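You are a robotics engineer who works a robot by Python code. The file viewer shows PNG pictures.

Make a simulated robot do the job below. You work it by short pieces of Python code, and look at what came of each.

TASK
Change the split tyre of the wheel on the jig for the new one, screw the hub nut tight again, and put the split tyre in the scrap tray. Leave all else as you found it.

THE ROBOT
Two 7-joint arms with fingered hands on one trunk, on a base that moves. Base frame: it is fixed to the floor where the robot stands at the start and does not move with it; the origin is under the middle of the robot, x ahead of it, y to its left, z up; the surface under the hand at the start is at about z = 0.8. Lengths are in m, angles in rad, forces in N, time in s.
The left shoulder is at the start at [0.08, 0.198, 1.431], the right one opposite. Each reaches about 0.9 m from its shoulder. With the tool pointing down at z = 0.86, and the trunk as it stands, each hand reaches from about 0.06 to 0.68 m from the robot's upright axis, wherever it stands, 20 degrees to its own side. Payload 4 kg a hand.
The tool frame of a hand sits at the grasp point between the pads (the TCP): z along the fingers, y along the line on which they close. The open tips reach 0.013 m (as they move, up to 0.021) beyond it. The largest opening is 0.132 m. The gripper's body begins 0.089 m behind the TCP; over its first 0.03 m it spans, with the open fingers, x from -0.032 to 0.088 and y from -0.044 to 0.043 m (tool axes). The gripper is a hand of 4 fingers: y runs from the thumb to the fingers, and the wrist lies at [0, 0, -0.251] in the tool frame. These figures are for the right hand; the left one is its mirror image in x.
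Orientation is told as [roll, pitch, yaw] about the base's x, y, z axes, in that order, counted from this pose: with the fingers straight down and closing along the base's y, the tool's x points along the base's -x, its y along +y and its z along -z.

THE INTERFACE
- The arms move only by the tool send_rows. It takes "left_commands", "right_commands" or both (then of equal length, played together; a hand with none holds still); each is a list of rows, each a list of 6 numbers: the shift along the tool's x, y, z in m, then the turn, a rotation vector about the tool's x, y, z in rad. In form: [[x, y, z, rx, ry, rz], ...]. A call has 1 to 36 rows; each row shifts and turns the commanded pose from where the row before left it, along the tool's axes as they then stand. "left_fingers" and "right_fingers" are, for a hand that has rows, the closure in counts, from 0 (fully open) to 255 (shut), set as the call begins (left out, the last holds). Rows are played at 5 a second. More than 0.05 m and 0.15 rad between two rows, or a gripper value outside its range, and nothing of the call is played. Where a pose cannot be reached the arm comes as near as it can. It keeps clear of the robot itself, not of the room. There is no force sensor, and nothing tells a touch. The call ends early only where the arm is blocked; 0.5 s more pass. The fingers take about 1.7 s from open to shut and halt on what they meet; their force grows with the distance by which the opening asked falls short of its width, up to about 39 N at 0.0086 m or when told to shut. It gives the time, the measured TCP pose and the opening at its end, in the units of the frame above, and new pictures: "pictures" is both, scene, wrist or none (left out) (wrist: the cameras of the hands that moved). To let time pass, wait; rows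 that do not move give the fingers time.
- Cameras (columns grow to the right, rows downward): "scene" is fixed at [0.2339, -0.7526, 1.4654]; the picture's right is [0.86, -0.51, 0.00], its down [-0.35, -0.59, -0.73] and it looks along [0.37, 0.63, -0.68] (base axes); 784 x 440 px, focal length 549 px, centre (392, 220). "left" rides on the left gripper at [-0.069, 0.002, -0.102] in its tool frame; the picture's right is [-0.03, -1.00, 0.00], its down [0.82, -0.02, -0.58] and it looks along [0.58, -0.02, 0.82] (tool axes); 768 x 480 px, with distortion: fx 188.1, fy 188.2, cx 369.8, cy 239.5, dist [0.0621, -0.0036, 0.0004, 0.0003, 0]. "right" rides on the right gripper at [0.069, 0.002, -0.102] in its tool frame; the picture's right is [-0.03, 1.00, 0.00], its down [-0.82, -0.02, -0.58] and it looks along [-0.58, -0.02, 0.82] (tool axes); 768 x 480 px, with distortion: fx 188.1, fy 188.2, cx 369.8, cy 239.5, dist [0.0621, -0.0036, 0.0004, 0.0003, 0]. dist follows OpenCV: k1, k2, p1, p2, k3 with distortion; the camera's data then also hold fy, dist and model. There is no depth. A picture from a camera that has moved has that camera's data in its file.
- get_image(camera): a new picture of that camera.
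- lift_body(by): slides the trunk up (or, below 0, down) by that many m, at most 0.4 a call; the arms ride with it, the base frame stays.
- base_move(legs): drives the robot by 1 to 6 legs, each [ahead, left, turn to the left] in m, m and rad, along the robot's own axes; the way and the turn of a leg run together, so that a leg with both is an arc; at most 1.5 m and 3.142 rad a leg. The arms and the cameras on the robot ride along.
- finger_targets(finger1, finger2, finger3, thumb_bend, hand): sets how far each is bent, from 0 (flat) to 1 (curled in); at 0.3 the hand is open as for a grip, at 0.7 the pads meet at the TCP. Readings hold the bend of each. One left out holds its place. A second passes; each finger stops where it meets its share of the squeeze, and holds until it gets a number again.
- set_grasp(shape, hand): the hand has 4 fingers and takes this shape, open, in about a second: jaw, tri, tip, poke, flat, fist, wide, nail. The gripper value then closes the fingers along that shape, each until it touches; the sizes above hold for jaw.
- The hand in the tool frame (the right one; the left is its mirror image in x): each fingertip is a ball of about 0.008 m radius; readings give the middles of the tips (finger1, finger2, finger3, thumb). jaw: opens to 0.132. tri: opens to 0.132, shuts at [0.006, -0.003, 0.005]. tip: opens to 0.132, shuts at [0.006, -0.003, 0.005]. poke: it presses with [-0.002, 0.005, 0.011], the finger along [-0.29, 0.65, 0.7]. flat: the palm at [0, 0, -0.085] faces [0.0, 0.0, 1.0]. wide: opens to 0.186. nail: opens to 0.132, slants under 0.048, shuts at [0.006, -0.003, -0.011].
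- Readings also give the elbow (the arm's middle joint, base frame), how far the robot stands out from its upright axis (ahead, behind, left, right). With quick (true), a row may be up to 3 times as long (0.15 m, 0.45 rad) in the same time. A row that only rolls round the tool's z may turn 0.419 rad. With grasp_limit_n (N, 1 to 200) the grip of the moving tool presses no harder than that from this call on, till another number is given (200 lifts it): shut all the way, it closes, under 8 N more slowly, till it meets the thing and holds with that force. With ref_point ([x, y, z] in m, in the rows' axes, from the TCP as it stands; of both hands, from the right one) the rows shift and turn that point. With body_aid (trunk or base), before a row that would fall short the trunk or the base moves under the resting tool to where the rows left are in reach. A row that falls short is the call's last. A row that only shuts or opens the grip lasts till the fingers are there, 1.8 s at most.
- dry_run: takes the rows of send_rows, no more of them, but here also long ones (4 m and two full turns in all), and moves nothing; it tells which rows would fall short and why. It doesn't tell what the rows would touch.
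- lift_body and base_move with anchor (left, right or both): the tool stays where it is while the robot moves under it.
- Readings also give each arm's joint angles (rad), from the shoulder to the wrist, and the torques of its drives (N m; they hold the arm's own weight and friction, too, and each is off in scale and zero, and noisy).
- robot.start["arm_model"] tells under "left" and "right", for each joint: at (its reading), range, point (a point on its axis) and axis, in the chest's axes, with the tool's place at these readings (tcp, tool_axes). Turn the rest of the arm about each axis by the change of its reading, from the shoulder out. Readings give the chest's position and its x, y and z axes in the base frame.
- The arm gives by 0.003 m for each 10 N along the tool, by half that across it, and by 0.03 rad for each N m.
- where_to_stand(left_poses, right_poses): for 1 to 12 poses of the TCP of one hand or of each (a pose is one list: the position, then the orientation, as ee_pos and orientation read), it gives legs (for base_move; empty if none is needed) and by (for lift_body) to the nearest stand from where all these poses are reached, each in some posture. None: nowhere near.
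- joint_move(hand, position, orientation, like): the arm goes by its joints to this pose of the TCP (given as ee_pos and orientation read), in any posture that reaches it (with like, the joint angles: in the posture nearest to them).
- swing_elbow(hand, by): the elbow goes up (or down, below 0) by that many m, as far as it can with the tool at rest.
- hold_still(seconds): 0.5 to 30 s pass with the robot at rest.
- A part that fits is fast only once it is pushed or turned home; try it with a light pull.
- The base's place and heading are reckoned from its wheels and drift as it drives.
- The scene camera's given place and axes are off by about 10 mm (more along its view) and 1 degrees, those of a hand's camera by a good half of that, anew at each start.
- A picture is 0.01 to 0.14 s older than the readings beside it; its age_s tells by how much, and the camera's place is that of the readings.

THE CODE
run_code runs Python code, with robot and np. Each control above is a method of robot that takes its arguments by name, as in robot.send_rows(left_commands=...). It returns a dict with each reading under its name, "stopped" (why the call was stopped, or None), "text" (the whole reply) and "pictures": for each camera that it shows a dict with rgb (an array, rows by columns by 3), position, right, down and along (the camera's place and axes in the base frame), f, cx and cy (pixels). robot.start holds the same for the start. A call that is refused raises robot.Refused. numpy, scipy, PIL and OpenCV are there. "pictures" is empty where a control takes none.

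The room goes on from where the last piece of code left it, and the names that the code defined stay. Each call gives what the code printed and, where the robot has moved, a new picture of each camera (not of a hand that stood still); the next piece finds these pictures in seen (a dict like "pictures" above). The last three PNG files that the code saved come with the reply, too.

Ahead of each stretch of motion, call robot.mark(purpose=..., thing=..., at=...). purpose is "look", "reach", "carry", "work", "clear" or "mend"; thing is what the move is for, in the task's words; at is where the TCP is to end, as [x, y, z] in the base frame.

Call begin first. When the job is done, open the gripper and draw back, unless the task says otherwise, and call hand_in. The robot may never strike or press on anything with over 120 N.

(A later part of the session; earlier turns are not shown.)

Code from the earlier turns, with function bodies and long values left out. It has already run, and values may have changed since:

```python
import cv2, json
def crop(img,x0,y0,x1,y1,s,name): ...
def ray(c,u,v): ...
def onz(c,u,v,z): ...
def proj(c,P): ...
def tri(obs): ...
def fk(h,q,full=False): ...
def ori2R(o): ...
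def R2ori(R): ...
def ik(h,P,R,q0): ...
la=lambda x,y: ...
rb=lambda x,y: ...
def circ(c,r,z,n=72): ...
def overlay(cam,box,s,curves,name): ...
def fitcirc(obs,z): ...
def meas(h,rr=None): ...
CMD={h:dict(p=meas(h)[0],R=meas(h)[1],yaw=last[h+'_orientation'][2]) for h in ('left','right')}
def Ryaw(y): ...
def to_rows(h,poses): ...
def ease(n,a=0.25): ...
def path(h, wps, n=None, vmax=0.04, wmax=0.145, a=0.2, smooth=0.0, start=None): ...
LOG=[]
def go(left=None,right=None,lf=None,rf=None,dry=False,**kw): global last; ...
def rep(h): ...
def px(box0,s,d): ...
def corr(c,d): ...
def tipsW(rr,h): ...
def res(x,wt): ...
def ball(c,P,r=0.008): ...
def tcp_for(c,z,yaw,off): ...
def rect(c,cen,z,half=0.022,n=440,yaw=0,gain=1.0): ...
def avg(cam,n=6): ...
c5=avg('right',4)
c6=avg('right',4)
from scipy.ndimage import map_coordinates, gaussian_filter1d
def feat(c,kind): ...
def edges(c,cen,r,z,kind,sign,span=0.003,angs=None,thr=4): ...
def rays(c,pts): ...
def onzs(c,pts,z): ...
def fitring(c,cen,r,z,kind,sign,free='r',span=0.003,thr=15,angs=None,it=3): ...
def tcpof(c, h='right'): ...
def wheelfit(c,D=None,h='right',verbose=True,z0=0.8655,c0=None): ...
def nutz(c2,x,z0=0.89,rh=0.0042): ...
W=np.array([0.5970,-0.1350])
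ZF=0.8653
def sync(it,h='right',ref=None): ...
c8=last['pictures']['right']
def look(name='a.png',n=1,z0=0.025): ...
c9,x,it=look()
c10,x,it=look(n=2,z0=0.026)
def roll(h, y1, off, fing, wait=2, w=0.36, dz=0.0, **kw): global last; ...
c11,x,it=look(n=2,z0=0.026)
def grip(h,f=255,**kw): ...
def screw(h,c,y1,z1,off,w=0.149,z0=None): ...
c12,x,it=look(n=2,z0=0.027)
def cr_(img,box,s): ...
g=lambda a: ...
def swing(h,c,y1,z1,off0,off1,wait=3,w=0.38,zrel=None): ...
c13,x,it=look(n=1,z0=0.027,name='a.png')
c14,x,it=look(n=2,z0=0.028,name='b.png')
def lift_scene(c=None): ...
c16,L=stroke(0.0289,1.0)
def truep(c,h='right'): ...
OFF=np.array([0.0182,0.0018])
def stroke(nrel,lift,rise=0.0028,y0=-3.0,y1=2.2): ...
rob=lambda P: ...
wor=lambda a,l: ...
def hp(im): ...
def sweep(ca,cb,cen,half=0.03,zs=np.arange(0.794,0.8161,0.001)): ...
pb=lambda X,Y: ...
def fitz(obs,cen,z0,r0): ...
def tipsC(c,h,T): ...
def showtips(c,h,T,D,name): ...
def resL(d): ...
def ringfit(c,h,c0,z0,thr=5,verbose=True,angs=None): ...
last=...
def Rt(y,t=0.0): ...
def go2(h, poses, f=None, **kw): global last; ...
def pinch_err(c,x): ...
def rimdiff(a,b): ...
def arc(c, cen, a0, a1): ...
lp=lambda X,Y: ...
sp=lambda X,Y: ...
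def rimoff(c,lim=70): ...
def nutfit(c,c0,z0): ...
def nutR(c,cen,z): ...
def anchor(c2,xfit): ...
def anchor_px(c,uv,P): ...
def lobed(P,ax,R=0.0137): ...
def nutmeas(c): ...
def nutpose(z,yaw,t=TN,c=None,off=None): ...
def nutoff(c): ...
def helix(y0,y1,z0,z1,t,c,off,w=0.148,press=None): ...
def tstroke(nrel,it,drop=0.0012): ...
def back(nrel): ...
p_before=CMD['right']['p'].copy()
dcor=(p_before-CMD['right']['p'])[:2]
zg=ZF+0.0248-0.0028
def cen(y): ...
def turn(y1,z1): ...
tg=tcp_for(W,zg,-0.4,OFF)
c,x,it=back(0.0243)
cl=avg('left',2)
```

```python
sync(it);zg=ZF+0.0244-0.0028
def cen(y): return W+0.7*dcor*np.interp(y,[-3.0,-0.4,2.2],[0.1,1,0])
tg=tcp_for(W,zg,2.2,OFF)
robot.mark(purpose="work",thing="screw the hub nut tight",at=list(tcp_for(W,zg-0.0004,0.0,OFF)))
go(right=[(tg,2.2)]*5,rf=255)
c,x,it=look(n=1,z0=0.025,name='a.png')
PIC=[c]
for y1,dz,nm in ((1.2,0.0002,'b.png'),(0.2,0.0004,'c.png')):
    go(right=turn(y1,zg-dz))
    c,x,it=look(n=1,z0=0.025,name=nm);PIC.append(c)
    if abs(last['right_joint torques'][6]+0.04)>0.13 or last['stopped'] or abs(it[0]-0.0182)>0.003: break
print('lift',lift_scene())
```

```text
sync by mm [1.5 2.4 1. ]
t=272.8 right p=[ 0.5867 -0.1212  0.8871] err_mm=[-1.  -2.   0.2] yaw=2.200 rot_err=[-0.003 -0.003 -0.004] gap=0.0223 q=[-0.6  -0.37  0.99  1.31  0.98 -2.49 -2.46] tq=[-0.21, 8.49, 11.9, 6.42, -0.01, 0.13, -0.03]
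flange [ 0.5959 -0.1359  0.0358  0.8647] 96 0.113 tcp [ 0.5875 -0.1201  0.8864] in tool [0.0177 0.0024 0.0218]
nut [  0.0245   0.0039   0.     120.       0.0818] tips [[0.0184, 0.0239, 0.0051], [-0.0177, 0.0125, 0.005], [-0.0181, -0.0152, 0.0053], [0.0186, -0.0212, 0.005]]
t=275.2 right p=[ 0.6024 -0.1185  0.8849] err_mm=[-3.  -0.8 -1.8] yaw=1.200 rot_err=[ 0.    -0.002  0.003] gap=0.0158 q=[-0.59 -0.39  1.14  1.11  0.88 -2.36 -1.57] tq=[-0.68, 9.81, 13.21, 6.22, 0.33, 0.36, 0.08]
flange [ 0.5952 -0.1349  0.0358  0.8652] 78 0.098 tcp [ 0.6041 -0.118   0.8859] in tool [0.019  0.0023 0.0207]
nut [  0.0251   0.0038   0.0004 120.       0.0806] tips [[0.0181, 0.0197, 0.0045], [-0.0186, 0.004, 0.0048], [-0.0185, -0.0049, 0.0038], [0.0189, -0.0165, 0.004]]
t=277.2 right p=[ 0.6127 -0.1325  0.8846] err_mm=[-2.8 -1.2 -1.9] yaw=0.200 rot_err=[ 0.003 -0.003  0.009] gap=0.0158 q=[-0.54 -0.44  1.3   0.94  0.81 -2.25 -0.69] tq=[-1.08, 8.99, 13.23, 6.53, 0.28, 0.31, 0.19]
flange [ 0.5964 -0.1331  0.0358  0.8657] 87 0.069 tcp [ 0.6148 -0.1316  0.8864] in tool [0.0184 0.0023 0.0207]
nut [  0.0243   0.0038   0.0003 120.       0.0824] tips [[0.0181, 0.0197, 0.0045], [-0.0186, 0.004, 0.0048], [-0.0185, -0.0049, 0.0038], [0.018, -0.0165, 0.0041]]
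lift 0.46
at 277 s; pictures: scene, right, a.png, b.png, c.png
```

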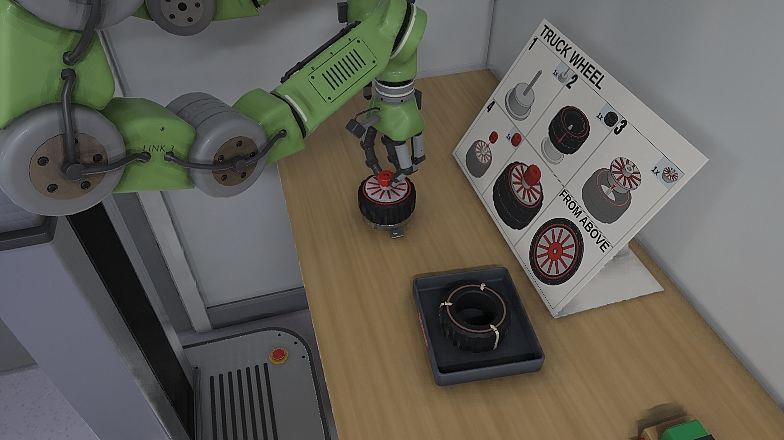

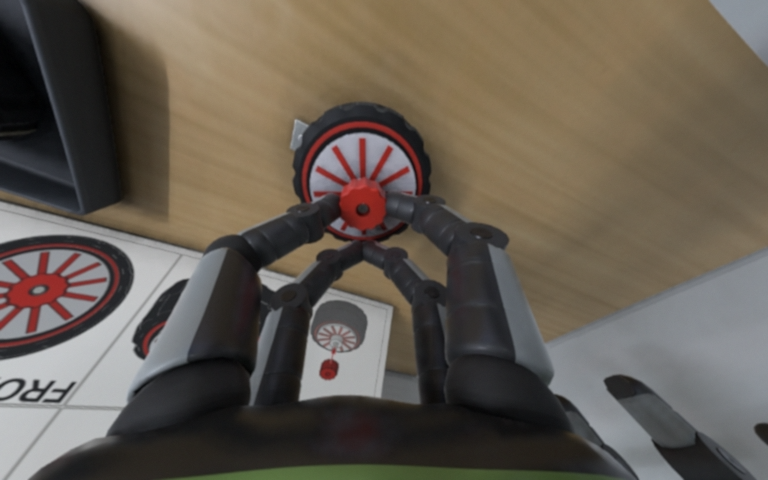

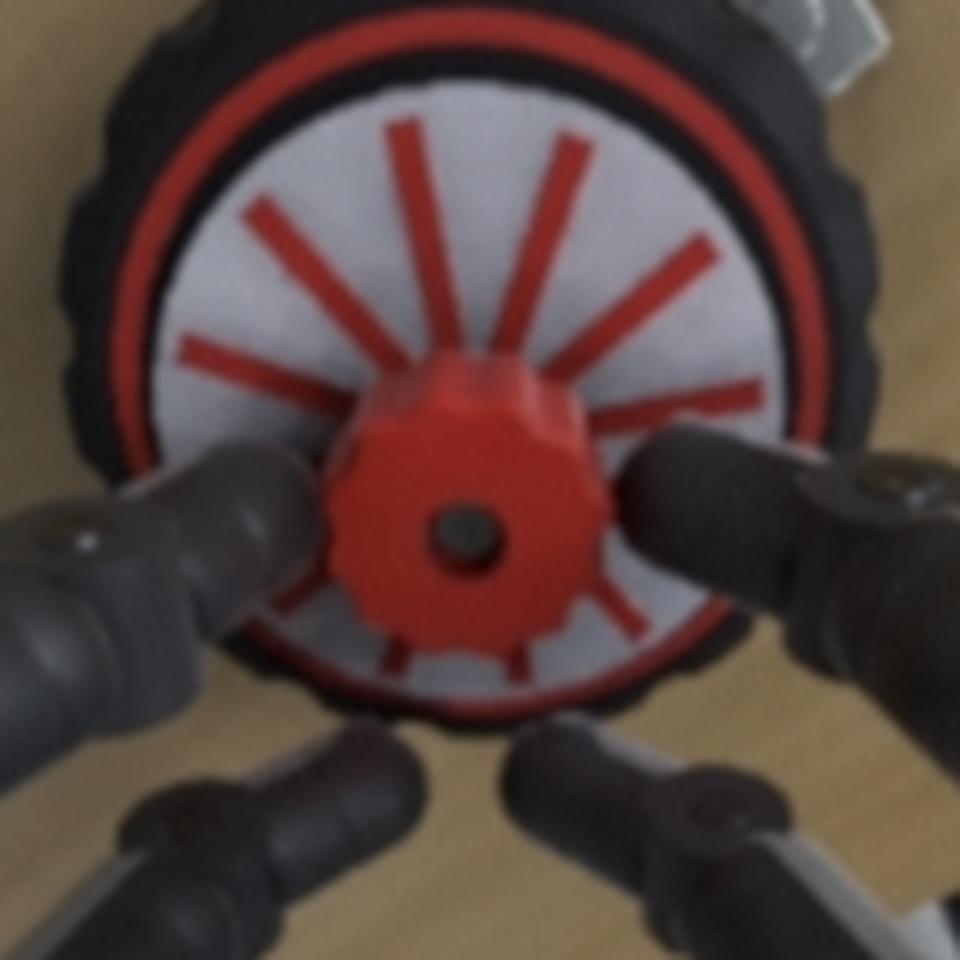

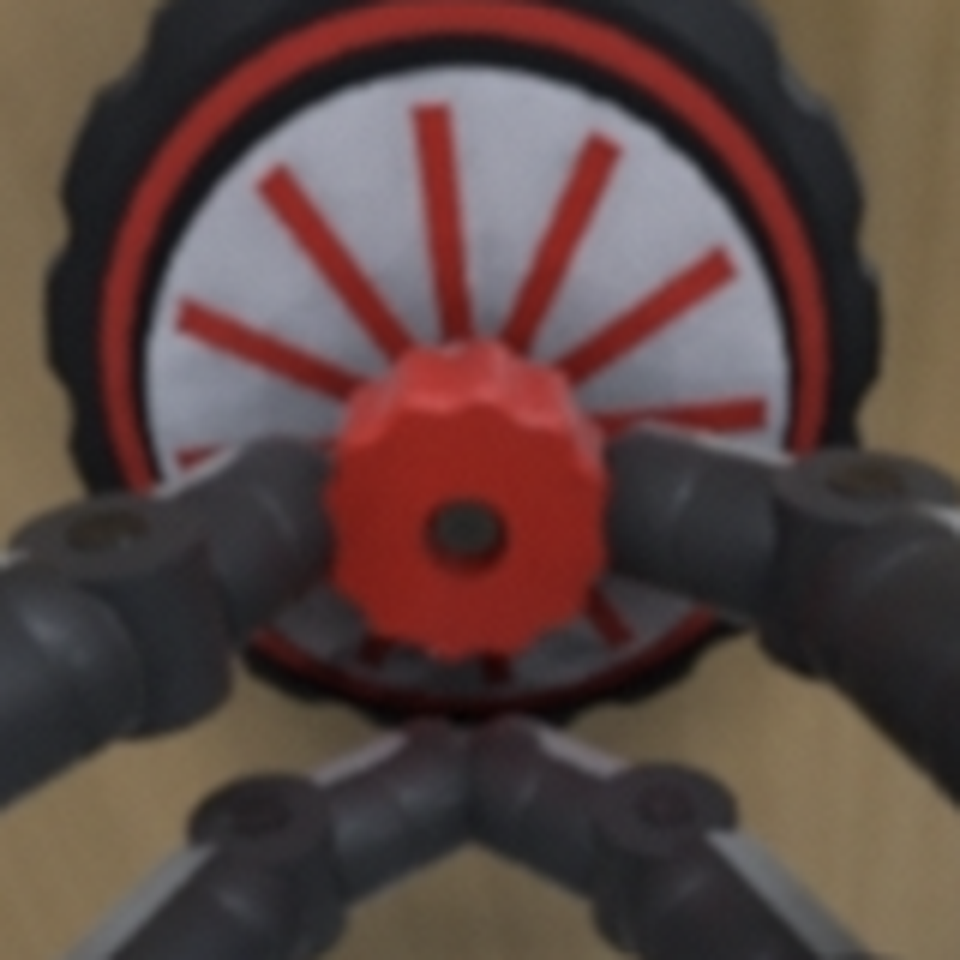

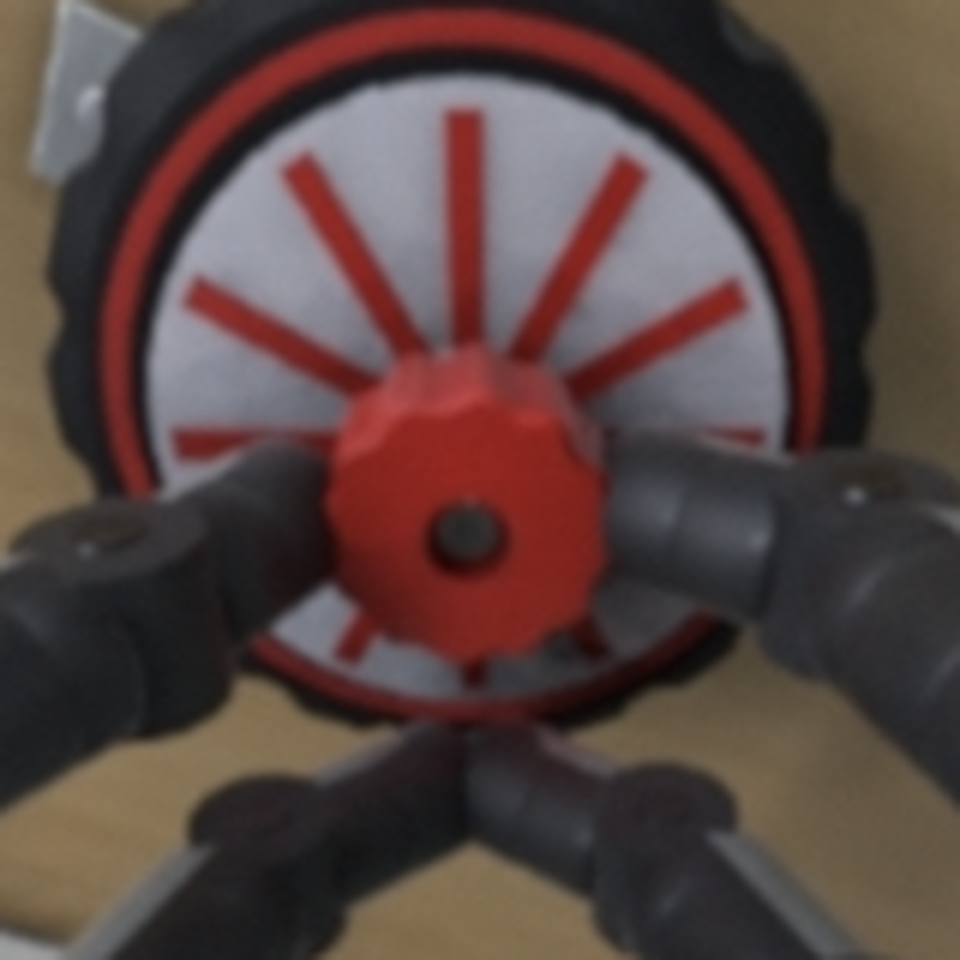

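```python
def lobes(c,zn=0.0243):
    # phase of the nut's lobes and of the spokes in the world, from the outline
    c2,x,it=wheelfit(c,verbose=False)
    return c2,x,it
robot.mark(purpose="work",thing="screw the hub nut tight",at=list(tcp_for(W,zg-0.0004,-0.6,OFF)))
for y1,nm in ((-0.15,'a.png'),(-0.5,'b.png')):
    go(right=turn(y1,zg-0.0002))
    c,x,it=look(n=2,z0=0.0245,name=nm);PIC.append(c)
    if abs(last['right_joint torques'][6]+0.04)>0.45 or last['stopped'] or abs(it[0]-0.0182)>0.003: break
print('lift',lift_scene())
```

```text
t=278.2 right p=[ 0.6142 -0.1383  0.8868] err_mm=[-0.9 -1.   0.1] yaw=-0.150 rot_err=[ 0.003 -0.     0.011] gap=0.0157 q=[-0.53 -0.46  1.35  0.88  0.79 -2.22 -0.37] tq=[-0.04, 12.35, 15.59, 7.24, 0.34, 0.75, 0.28]
flange [ 0.5962 -0.1332  0.0358  0.8642] 98 0.094 tcp [ 0.6139 -0.1378  0.8853] in tool [0.0182 0.0021 0.0211]
nut [  0.0241   0.0035   0.0006 120.       0.0981] tips [[0.0181, 0.0197, 0.0045], [-0.0186, 0.004, 0.0048], [-0.0185, -0.0049, 0.0038], [0.0177, -0.0184, 0.0037]]
t=279.1 right p=[ 0.6105 -0.1437  0.8846] err_mm=[-2.  -0.8 -2.1] yaw=-0.500 rot_err=[ 0.001 -0.003  0.015] gap=0.0157 q=[-0.52 -0.5   1.41  0.85  0.77 -2.19 -0.06] tq=[0.21, 9.85, 14.63, 7.1, 0.08, 0.62, 0.39]
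flange [ 0.5967 -0.1337  0.0358  0.8654] 92 0.07 tcp [ 0.6113 -0.1439  0.8865] in tool [0.0177 0.0022 0.0211]
nut [  0.0245   0.0038   0.0004 120.       0.1433] tips [[0.0181, 0.0197, 0.0045], [-0.0186, 0.004, 0.0048], [-0.0185, -0.0049, 0.0038], [0.0165, -0.0168, 0.0036]]
lift 0.81
at 279 s; pictures: scene, right, a.png, b.png
```

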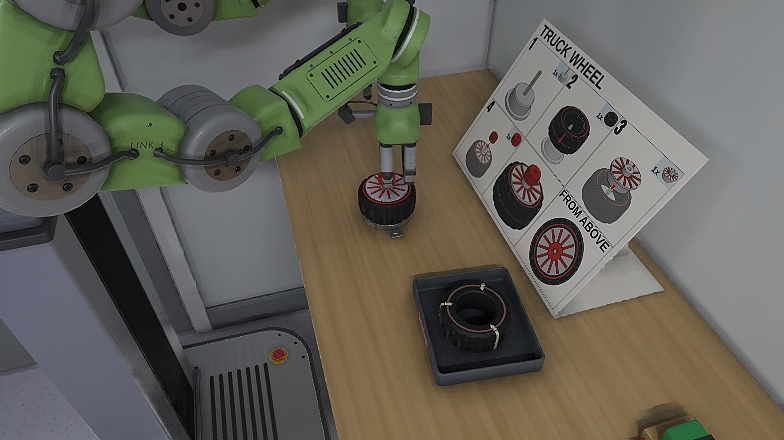

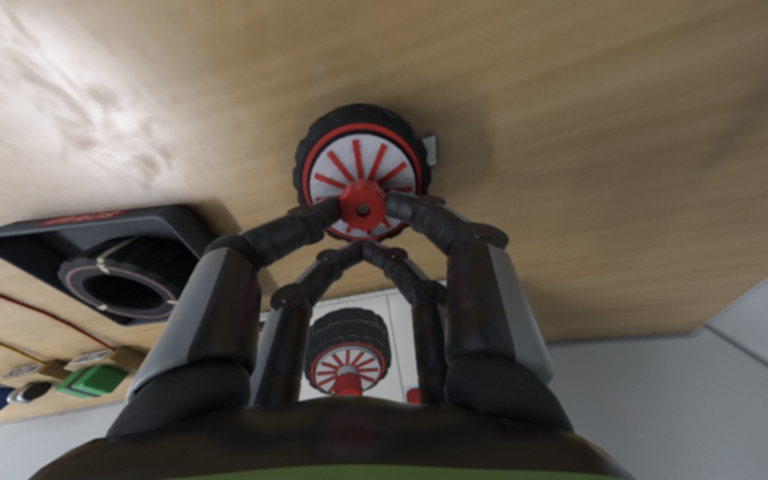

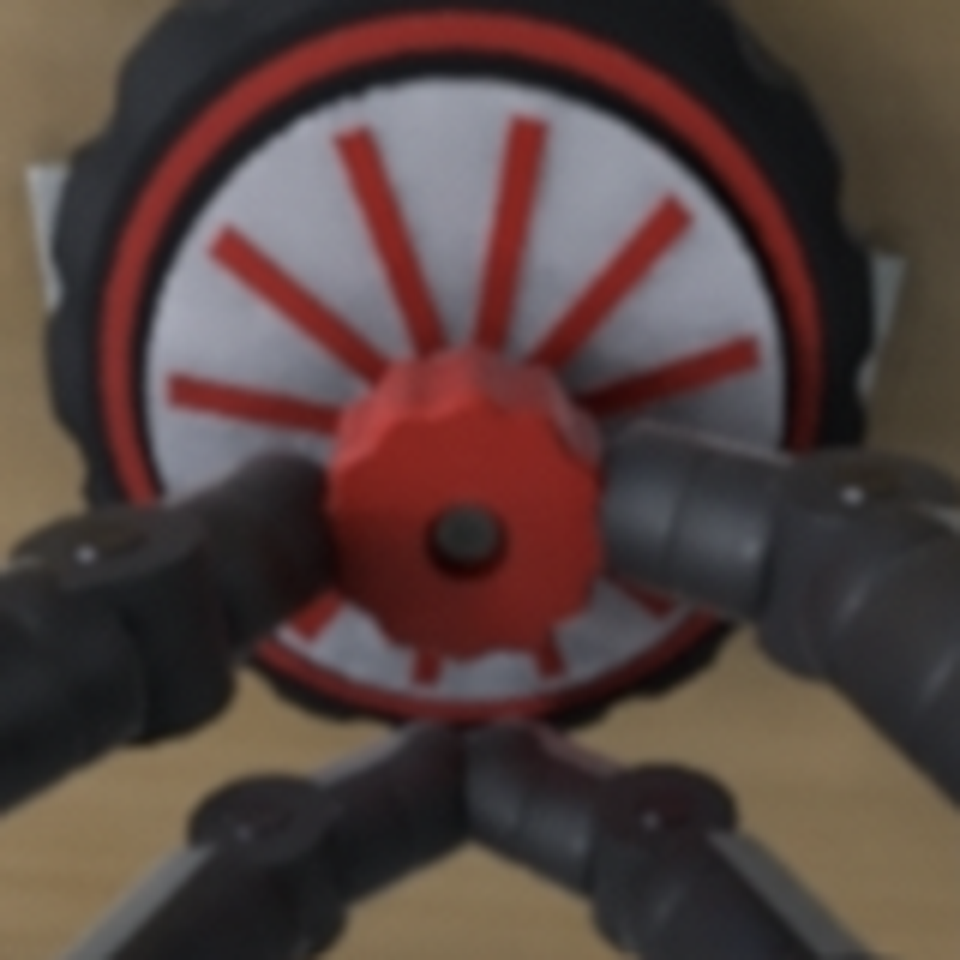

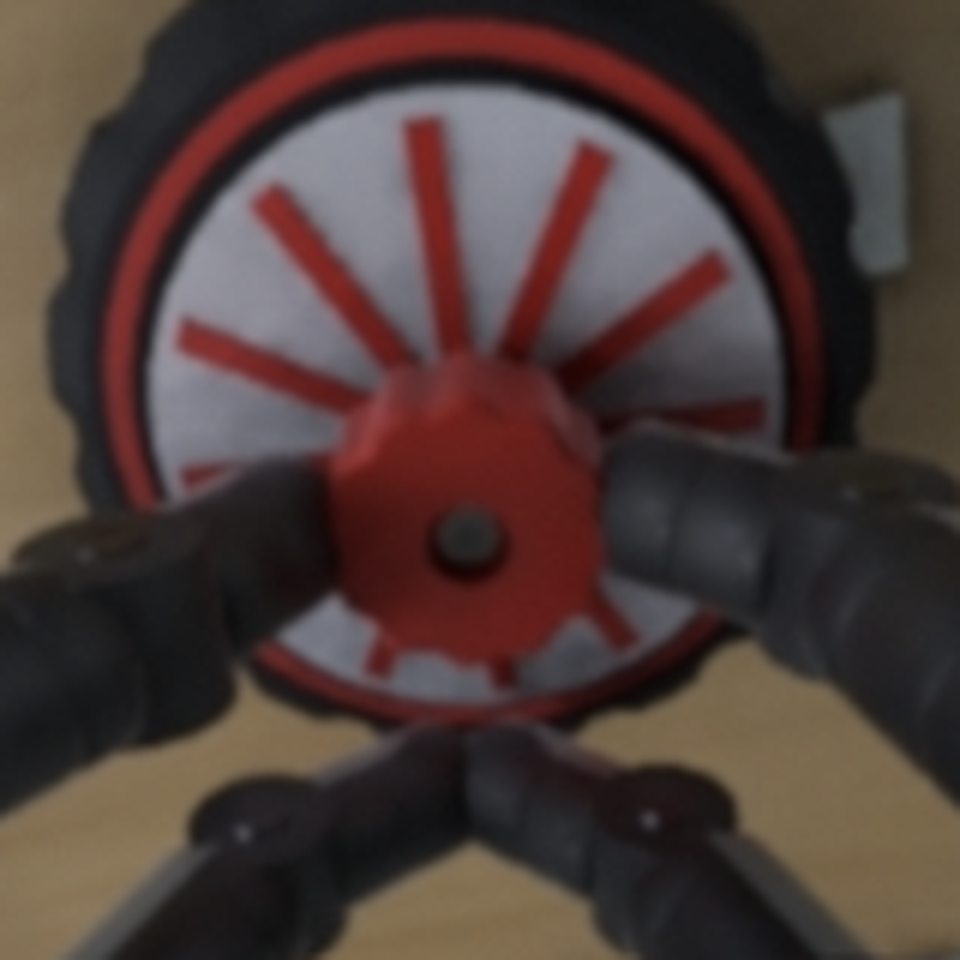

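```python
print([(round(l['time'],0),l['right_joint torques'][6]) for l in LOG if abs(l['right_joint torques'][6]+0.05)>0.15])
robot.mark(purpose="work",thing="screw the hub nut tight",at=list(tcp_for(W,zg-0.0002,-0.8,OFF)))
go(right=turn(-0.8,zg-0.0002))
c,x,it=look(n=2,z0=0.0245,name='a.png');PIC.append(c)
print('lift',lift_scene())
```

```text
[(277.0, 0.19), (278.0, 0.28), (279.0, 0.39)]
t=280.8 right p=[ 0.6072 -0.1478  0.8857] err_mm=[-1.6 -0.6 -1. ] yaw=-0.800 rot_err=[-0.002 -0.004  0.016] gap=0.0157 q=[-0.51 -0.54  1.47  0.82  0.75 -2.16  0.21] tq=[0.03, 9.52, 14.85, 7.54, 0.06, 0.25, 0.35]
flange [ 0.5966 -0.1341  0.0358  0.8647] 88 0.084 tcp [ 0.6076 -0.1486  0.8859] in tool [0.0181 0.0026 0.0211]
nut [  0.0242   0.0038   0.0003 120.       0.1186] tips [[0.0181, 0.0197, 0.0045], [-0.0186, 0.004, 0.0048], [-0.0185, -0.0049, 0.0038], [0.018, -0.0173, 0.0035]]
lift 0.56
at 281 s; pictures: scene, right, a.png
```

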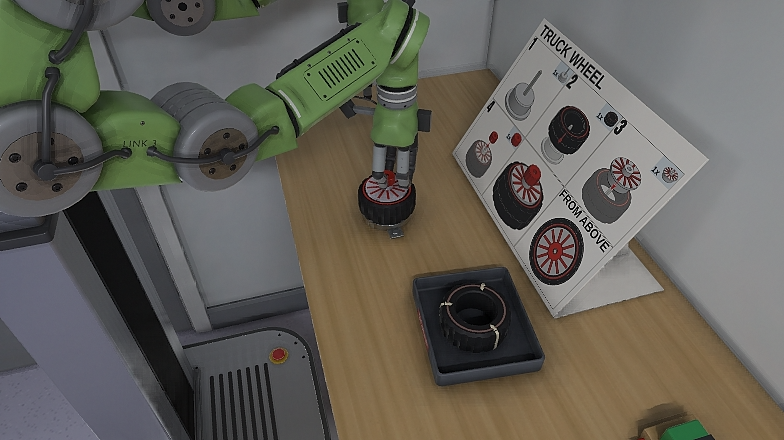

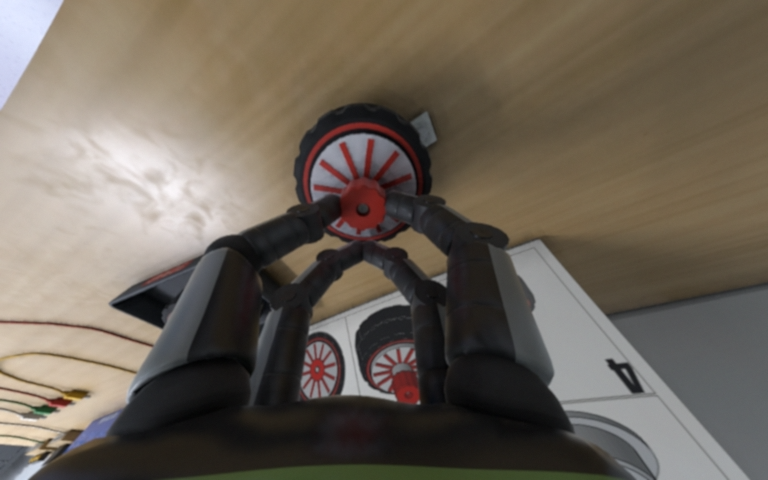

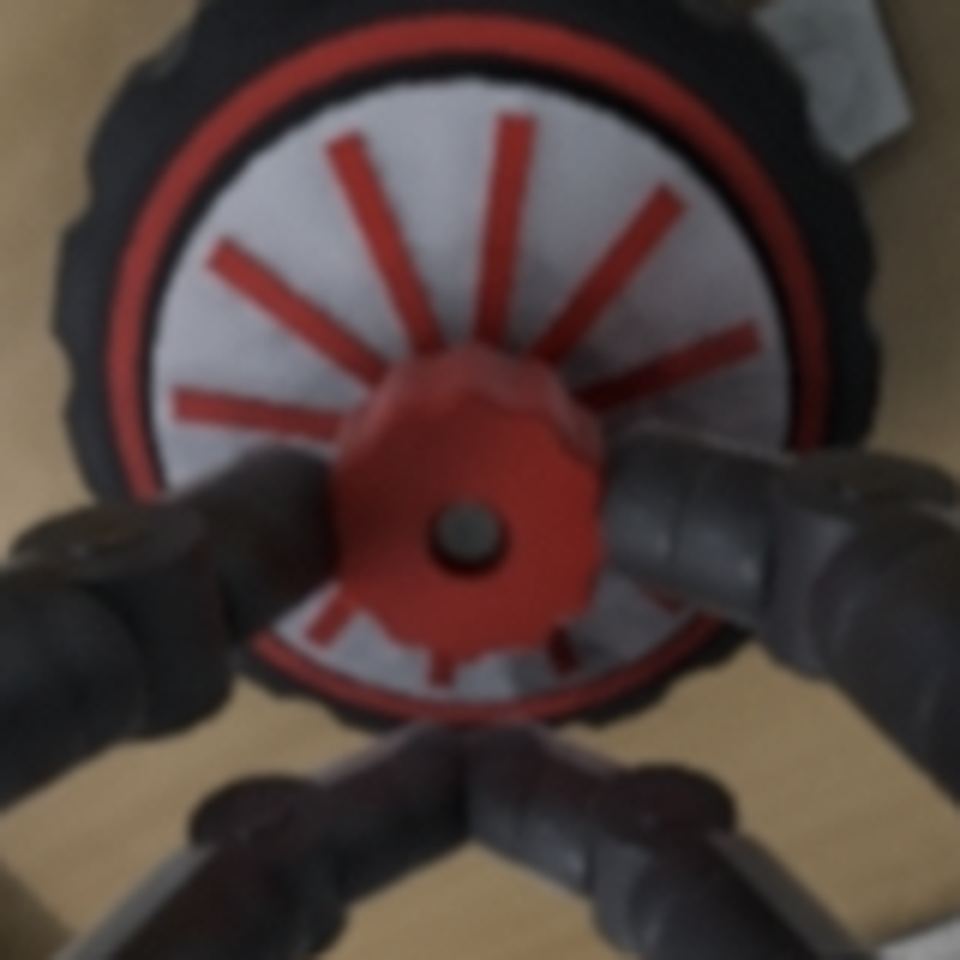

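```python
from PIL import Image
def phase(c2,cen,z,r0,r1,N,kind='red'):
    F=feat(c2,kind);A=np.linspace(0,2*np.pi,360,endpoint=False);v=0
    for r in np.linspace(r0,r1,5):
        p=proj(c2,np.c_[cen[0]+r*np.cos(A),cen[1]+r*np.sin(A),np.full(360,z)]);v=v+map_coordinates(F,[p[:,1],p[:,0]],order=1)
    return A,v/5
tiles=[];tiles2=[]
early=[('c5',c5),('c6',c6),('t18',[l for l in LOG if abs(l['time']-18)<0.2][0]['pictures']['right'])]
for nm,cc in early+[('P%d'%i,p) for i,p in enumerate(PIC)]:
    c2,x,it=wheelfit(cc,verbose=False)
    y,ne,md,E=fitring(c2,x[:2],0.0042,x[3]+0.0244,'red',1,free='r',span=0.003,thr=10)
    A,v=phase(c2,x[:2],x[3]+0.001,0.024,0.031,12)
    az=np.arctan2(*(c2['position'][:2]-x[:2])[::-1]);w=np.clip(np.cos(A-az),0,1)
    ph=np.degrees(np.angle(np.sum(w*(v-np.average(v,weights=w))*np.exp(12j*A))))/12
    print(nm,'spoke phase',round(ph%30,1),'nutz',np.round(nutz(c2,x,x[3]+0.0244)[0]*1000,2),'az',round(np.degrees(az)))
    tiles.append(rect(c2,y[:2],x[3]+0.0244,half=0.018,n=330,gain=1.4))
    tiles2.append(rect(c2,x[:2],x[3]-0.003,half=0.058,n=330,gain=2.0))
Image.fromarray(np.vstack([np.hstack(tiles[i:i+3]) for i in (0,3,6)])).save('a.png')
Image.fromarray(np.vstack([np.hstack(tiles2[i:i+3]) for i in (0,3,6)])).save('b.png')
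```

```text
c5 spoke phase 15.0 nutz 24.23 az 41
c6 spoke phase 15.1 nutz 24.22 az 43
t18 spoke phase 14.9 nutz 24.87 az 41
P0 spoke phase 14.5 nutz 24.49 az -61
P1 spoke phase 12.3 nutz 25.06 az -118
P2 spoke phase 10.0 nutz 24.27 az -174
P3 spoke phase 8.8 nutz 24.09 az 165
P4 spoke phase 7.2 nutz 24.52 az 146
P5 spoke phase 4.8 nutz 24.19 az 129
at 281 s; pictures: a.png, b.png
```

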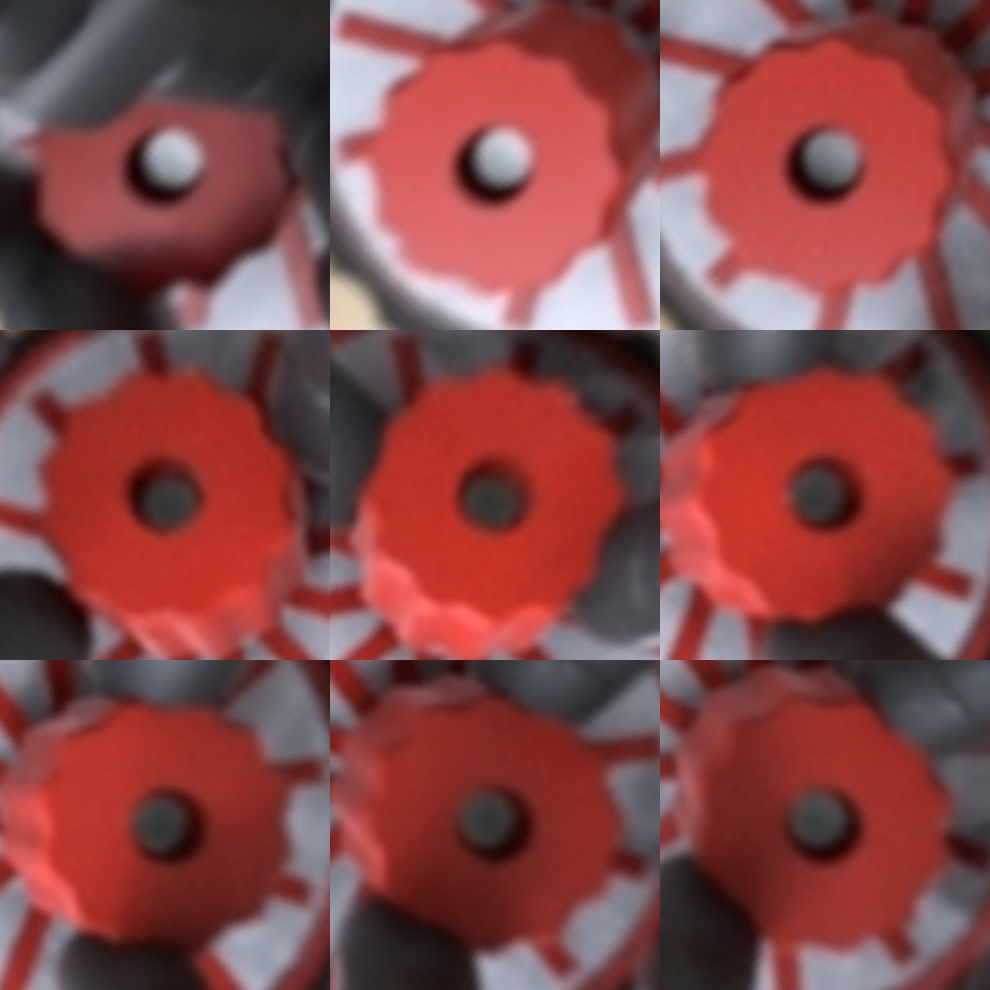

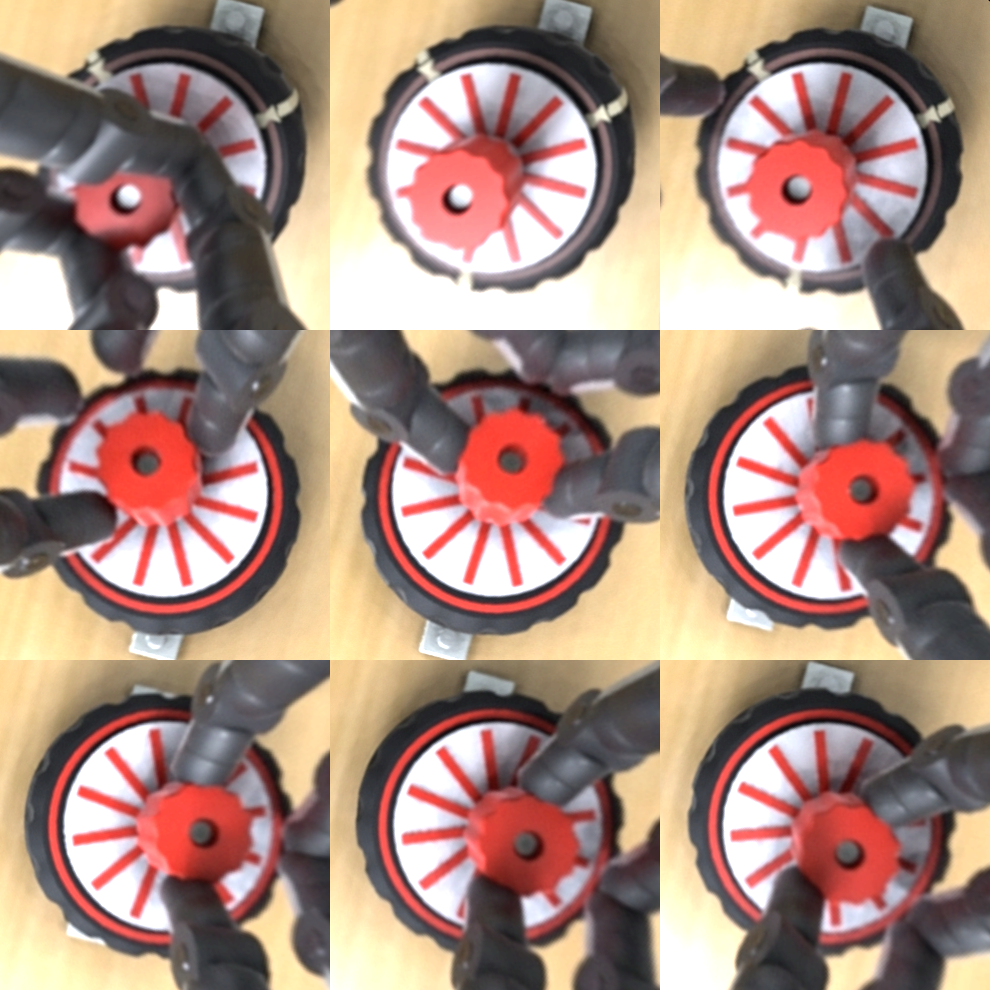

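```python
tiles=[]
for nm,cc in early[1:]+[('P%d'%i,p) for i,p in enumerate(PIC)]:
    c2,x,it=wheelfit(cc,verbose=False);zt=x[3]+0.0244
    y,ne,md,E=fitring(c2,x[:2],0.0042,zt,'red',1,free='r',span=0.003,thr=10)
    az=np.arctan2(*(c2['position'][:2]-x[:2])[::-1])
    A=np.radians(np.arange(0,360,0.5));Rr=np.linspace(0.0105,0.0165,60)
    AA,RR=np.meshgrid(A,Rr[::-1])
    p=proj(c2,np.c_[(y[0]+RR*np.cos(AA)).ravel(),(y[1]+RR*np.sin(AA)).ravel(),np.full(AA.size,zt)]).astype(np.float32)
    im=cv2.remap(c2['rgb'],p[:,0].reshape(AA.shape),p[:,1].reshape(AA.shape),cv2.INTER_CUBIC)
    im=cv2.resize(np.clip(im*1.5,0,255).astype(np.uint8),None,fx=2,fy=2,interpolation=cv2.INTER_CUBIC)
    for a in range(0,360,30): im[:12,a*4]=(0,255,0)
    tiles.append(im)
    # harmonic of the outline band on near and far side
    out=[]
    for side in (0,np.pi):
        g=im[40:80].astype(float).mean(0);g=g[:,1] if side else g[:,0]
        A2=np.radians(np.arange(1440)/4);w=np.clip(np.cos((A2-az-side+np.pi)%(2*np.pi)-np.pi)-0.55,0,1)
        g=g-gaussian_filter1d(g,60,mode='wrap');Z=np.sum(w*g*np.exp(12j*A2))/w.sum()
        out.append((round(np.degrees(np.angle(-Z if side else Z))/12%30,1),round(abs(Z),1)))
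    print(nm,out)
Image.fromarray(np.vstack(tiles)).save('a.png')
```

```text
c6 [(np.float64(25.4), np.float64(8.1)), (np.float64(24.2), np.float64(8.4))]
t18 [(np.float64(24.5), np.float64(6.8)), (np.float64(22.5), np.float64(8.5))]
P0 [(np.float64(6.7), np.float64(4.9)), (np.float64(23.5), np.float64(1.9))]
P1 [(np.float64(13.3), np.float64(4.3)), (np.float64(13.6), np.float64(2.8))]
P2 [(np.float64(12.3), np.float64(6.0)), (np.float64(6.9), np.float64(2.1))]
P3 [(np.float64(23.8), np.float64(7.4)), (np.float64(17.8), np.float64(6.2))]
P4 [(np.float64(6.6), np.float64(5.7)), (np.float64(27.8), np.float64(4.7))]
P5 [(np.float64(20.1), np.float64(3.2)), (np.float64(6.5), np.float64(6.4))]
at 281 s; pictures: a.png
```

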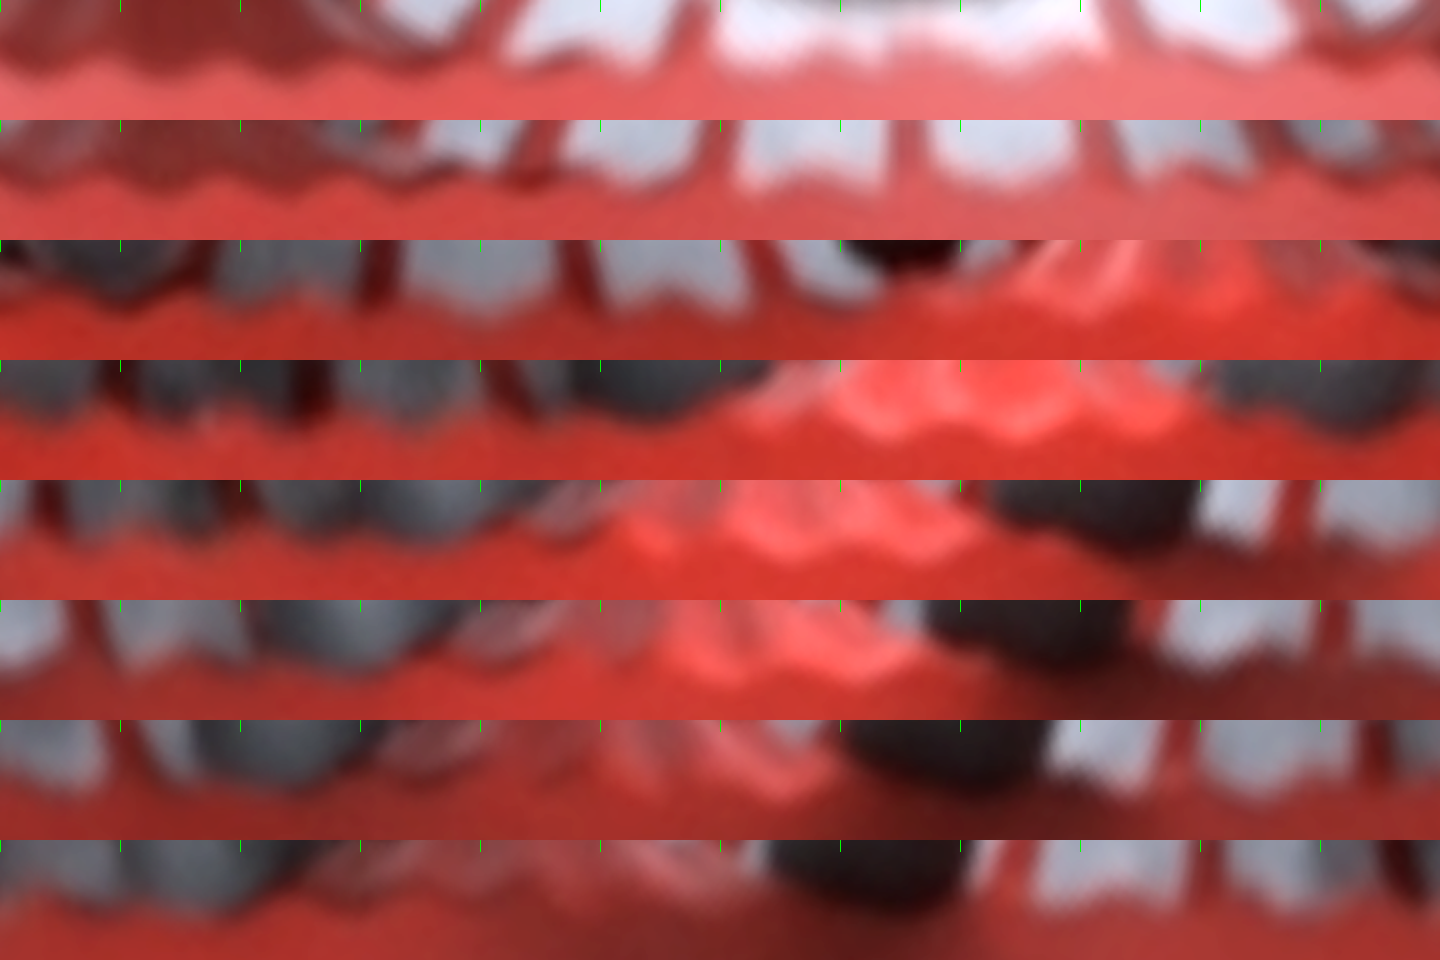

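```python
def lobephase(cc):
    c2,x,it=wheelfit(cc,verbose=False);zt=x[3]+0.0244
    y,ne,md,E=fitring(c2,x[:2],0.0042,zt,'red',1,free='r',span=0.003,thr=10)
    az=np.arctan2(*(c2['position'][:2]-x[:2])[::-1])
    A=np.radians(np.arange(0,360,0.5));Rr=np.linspace(0.0105,0.0165,60)
    AA,RR=np.meshgrid(A,Rr[::-1])
    p=proj(c2,np.c_[(y[0]+RR*np.cos(AA)).ravel(),(y[1]+RR*np.sin(AA)).ravel(),np.full(AA.size,zt)]).astype(np.float32)
    im=cv2.remap(c2['rgb'],p[:,0].reshape(AA.shape),p[:,1].reshape(AA.shape),cv2.INTER_CUBIC)
    im=cv2.resize(np.clip(im*1.5,0,255).astype(np.uint8),None,fx=2,fy=2,interpolation=cv2.INTER_CUBIC)
    A3,v=phase(c2,x[:2],x[3]+0.001,0.024,0.031,12);w=np.clip(np.cos(A3-az),0,1)
    ph=np.degrees(np.angle(np.sum(w*(v-np.average(v,weights=w))*np.exp(12j*A3))))/12
    for a in range(0,360,30): im[:12,a*4]=(0,255,0)
    return im,ph%30
robot.mark(purpose="work",thing="screw the hub nut tight",at=list(tcp_for(W,zg-0.0002,-1.2,OFF)))
go(right=turn(-1.2,zg-0.0002))
c,x,it=look(n=3,z0=0.0245,name='a.png');PIC.append(c)
r=[lobephase(p) for p in PIC[-4:]];print([round(q[1],1) for q in r])
Image.fromarray(np.vstack([q[0] for q in r])).save('b.png')
print('lift',lift_scene())
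```

```text
t=282.2 right p=[ 0.6008 -0.151   0.8863] err_mm=[-1.4 -0.2 -0.4] yaw=-1.200 rot_err=[-0.003 -0.002  0.016] gap=0.0157 q=[-0.5  -0.6   1.54  0.78  0.73 -2.12  0.58] tq=[0.4, 8.75, 14.94, 7.8, -0.14, 0.14, 0.53]
flange [ 0.5965 -0.1331  0.0358  0.8651] 91 0.065 tcp [ 0.6005 -0.1507  0.8866] in tool [0.0179 0.0029 0.0214]
nut [  0.0246   0.0037   0.0001 120.       0.1489] tips [[0.0181, 0.0197, 0.0045], [-0.0186, 0.004, 0.0048], [-0.0185, -0.0049, 0.0038], [0.0168, -0.0181, 0.0041]]
[np.float64(8.8), np.float64(7.2), np.float64(4.8), np.float64(2.6)]
lift 0.16
at 282 s; pictures: scene, right, a.png, b.png
```

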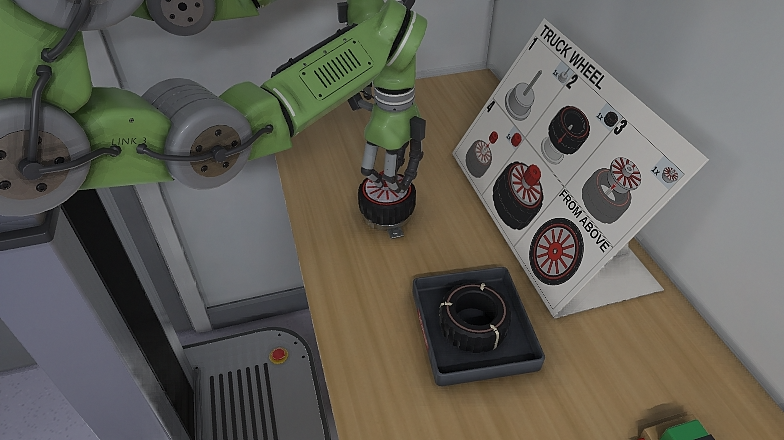

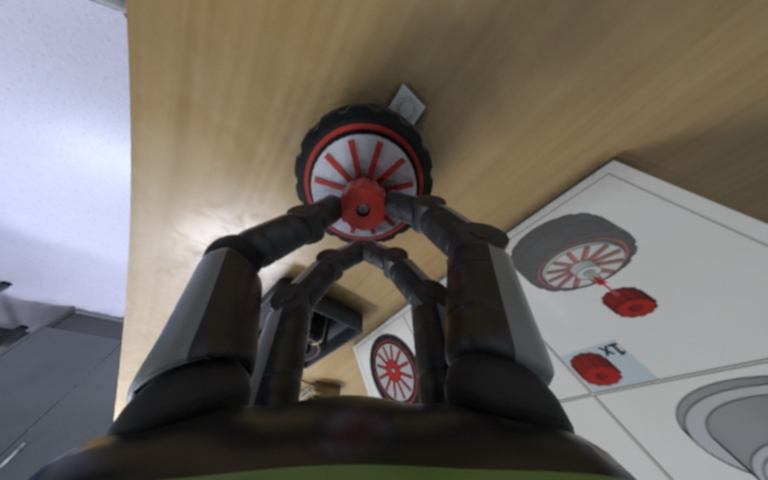

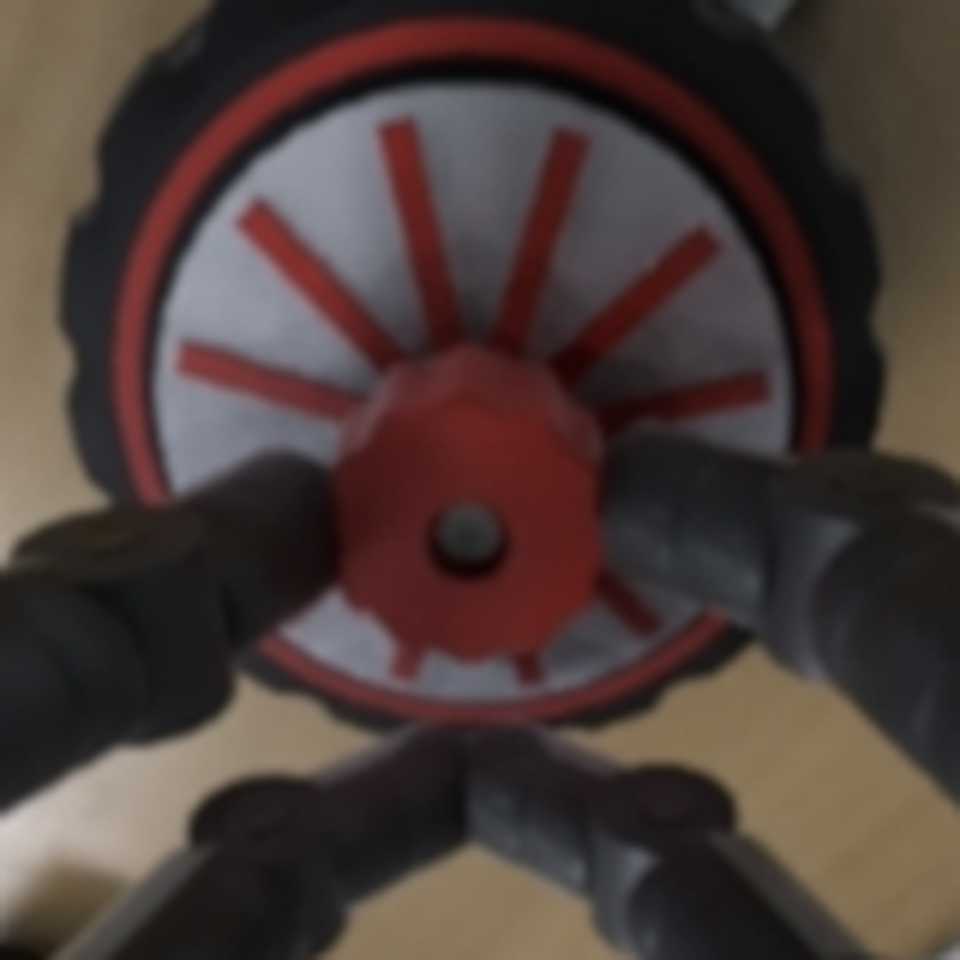

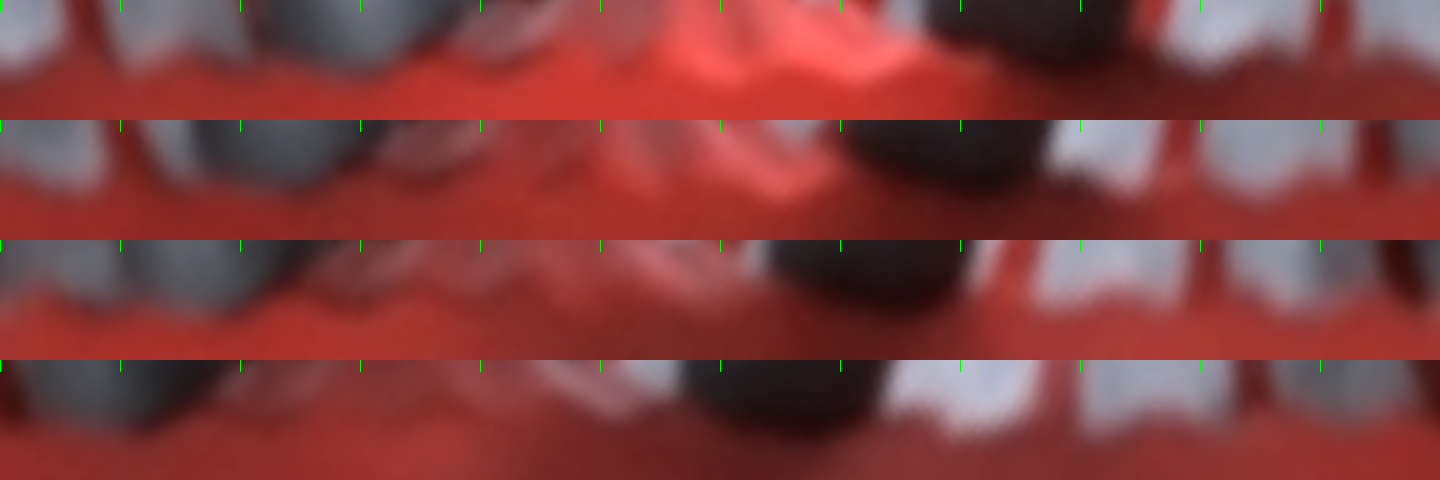

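```python
t2=[];t3=[]
for nm,cc in [('t18',early[2][1]),('c8',c8),('c9',c9),('c10',c10),('c11',c11),('c12',c12),('c13',c13),('c14',c14),('c16',c16)]:
    c2,x,it=wheelfit(cc,verbose=False);im,ph=lobephase(cc)
    az=np.arctan2(*(c2['position'][:2]-x[:2])[::-1])
    print(nm,'spokes',round(ph,1),'az',round(np.degrees(az)),'nutz',round(nutz(c2,x,x[3]+0.025)[0]*1000,2),'flange z',round(x[3],4))
    t2.append(rect(c2,x[:2],x[3]-0.003,half=0.058,n=330,gain=1.5))
Image.fromarray(np.vstack([np.hstack(t2[i:i+3]) for i in (0,3,6)])).save('a.png')
for l in LOG:
    if 17<l['time']<45: print(round(l['time'],1),l['right_orientation'],l['right_joint torques'],l['right_fingertips'])
```

```text
t18 spokes 14.9 az 41 nutz 24.87 flange z 0.8652
c8 spokes 15.0 az 40 nutz 24.72 flange z 0.8648
c9 spokes 0.2 az 156 nutz 25.42 flange z 0.8653
c10 spokes 21.0 az -58 nutz 25.4 flange z 0.8671
c11 spokes 19.7 az 1 nutz 25.72 flange z 0.8637
c12 spokes 21.0 az -61 nutz 26.76 flange z 0.8684
c13 spokes 18.5 az 1 nutz 26.91 flange z 0.8651
c14 spokes 20.9 az -61 nutz 27.48 flange z 0.8661
c16 spokes 19.9 az -62 nutz 25.94 flange z 0.8665
18.0 [0.001, -0.001, -2.298] [0.4, 8.02, 12.75, 6.09, 0.13, 0.02, -0.1] [[0.0183, 0.0343, 0.0067], [-0.0182, 0.0338, 0.0053], [-0.0176, -0.0339, 0.006], [0.018, -0.0401, 0.0061]]
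19.7 [0.001, -0.002, -2.298] [-0.28, 7.67, 12.81, 6.92, -0.07, 0.07, -0.01] [[0.0183, 0.0228, 0.0049], [-0.0184, 0.0114, 0.0051], [-0.0176, -0.0105, 0.004], [0.0185, -0.0221, 0.0046]]
23.2 [0.001, -0.005, -0.297] [1.27, 12.5, 15.27, 8.4, -0.64, -0.39, -0.06] [[0.0174, 0.0185, 0.0039], [-0.0183, 0.0039, 0.0037], [-0.0179, -0.0042, 0.004], [0.0183, -0.0187, 0.0039]]
28.7 [0.003, 0.003, 2.253] [-0.56, 10.0, 12.23, 6.96, -0.09, 0.21, -0.06] [[0.0174, 0.0185, 0.0039], [-0.0183, 0.0039, 0.0037], [-0.0179, -0.0042, 0.004], [0.0172, -0.0191, 0.0041]]
34.5 [-0.002, 0.002, -3.0] [-0.24, 7.48, 13.16, 5.93, 0.05, 0.04, -0.06] [[0.0177, 0.0335, 0.0052], [-0.0176, 0.0325, 0.0051], [-0.018, -0.0321, 0.0049], [0.0183, -0.0324, 0.0054]]
36.2 [-0.003, -0.002, -2.998] [-0.22, 7.79, 13.26, 6.25, 0.03, 0.16, -0.02] [[0.0175, 0.0228, 0.006], [-0.0177, 0.014, 0.0046], [-0.0179, -0.011, 0.006], [0.0178, -0.0221, 0.0048]]
44.2 [0.0, 0.002, 2.196] [-0.58, 10.94, 12.96, 7.61, -0.13, 0.09, -0.07] [[0.0179, 0.0183, 0.0039], [-0.019, 0.0064, 0.0037], [-0.0183, -0.0028, 0.0039], [0.0175, -0.0184, 0.0047]]
at 282 s; pictures: a.png
```

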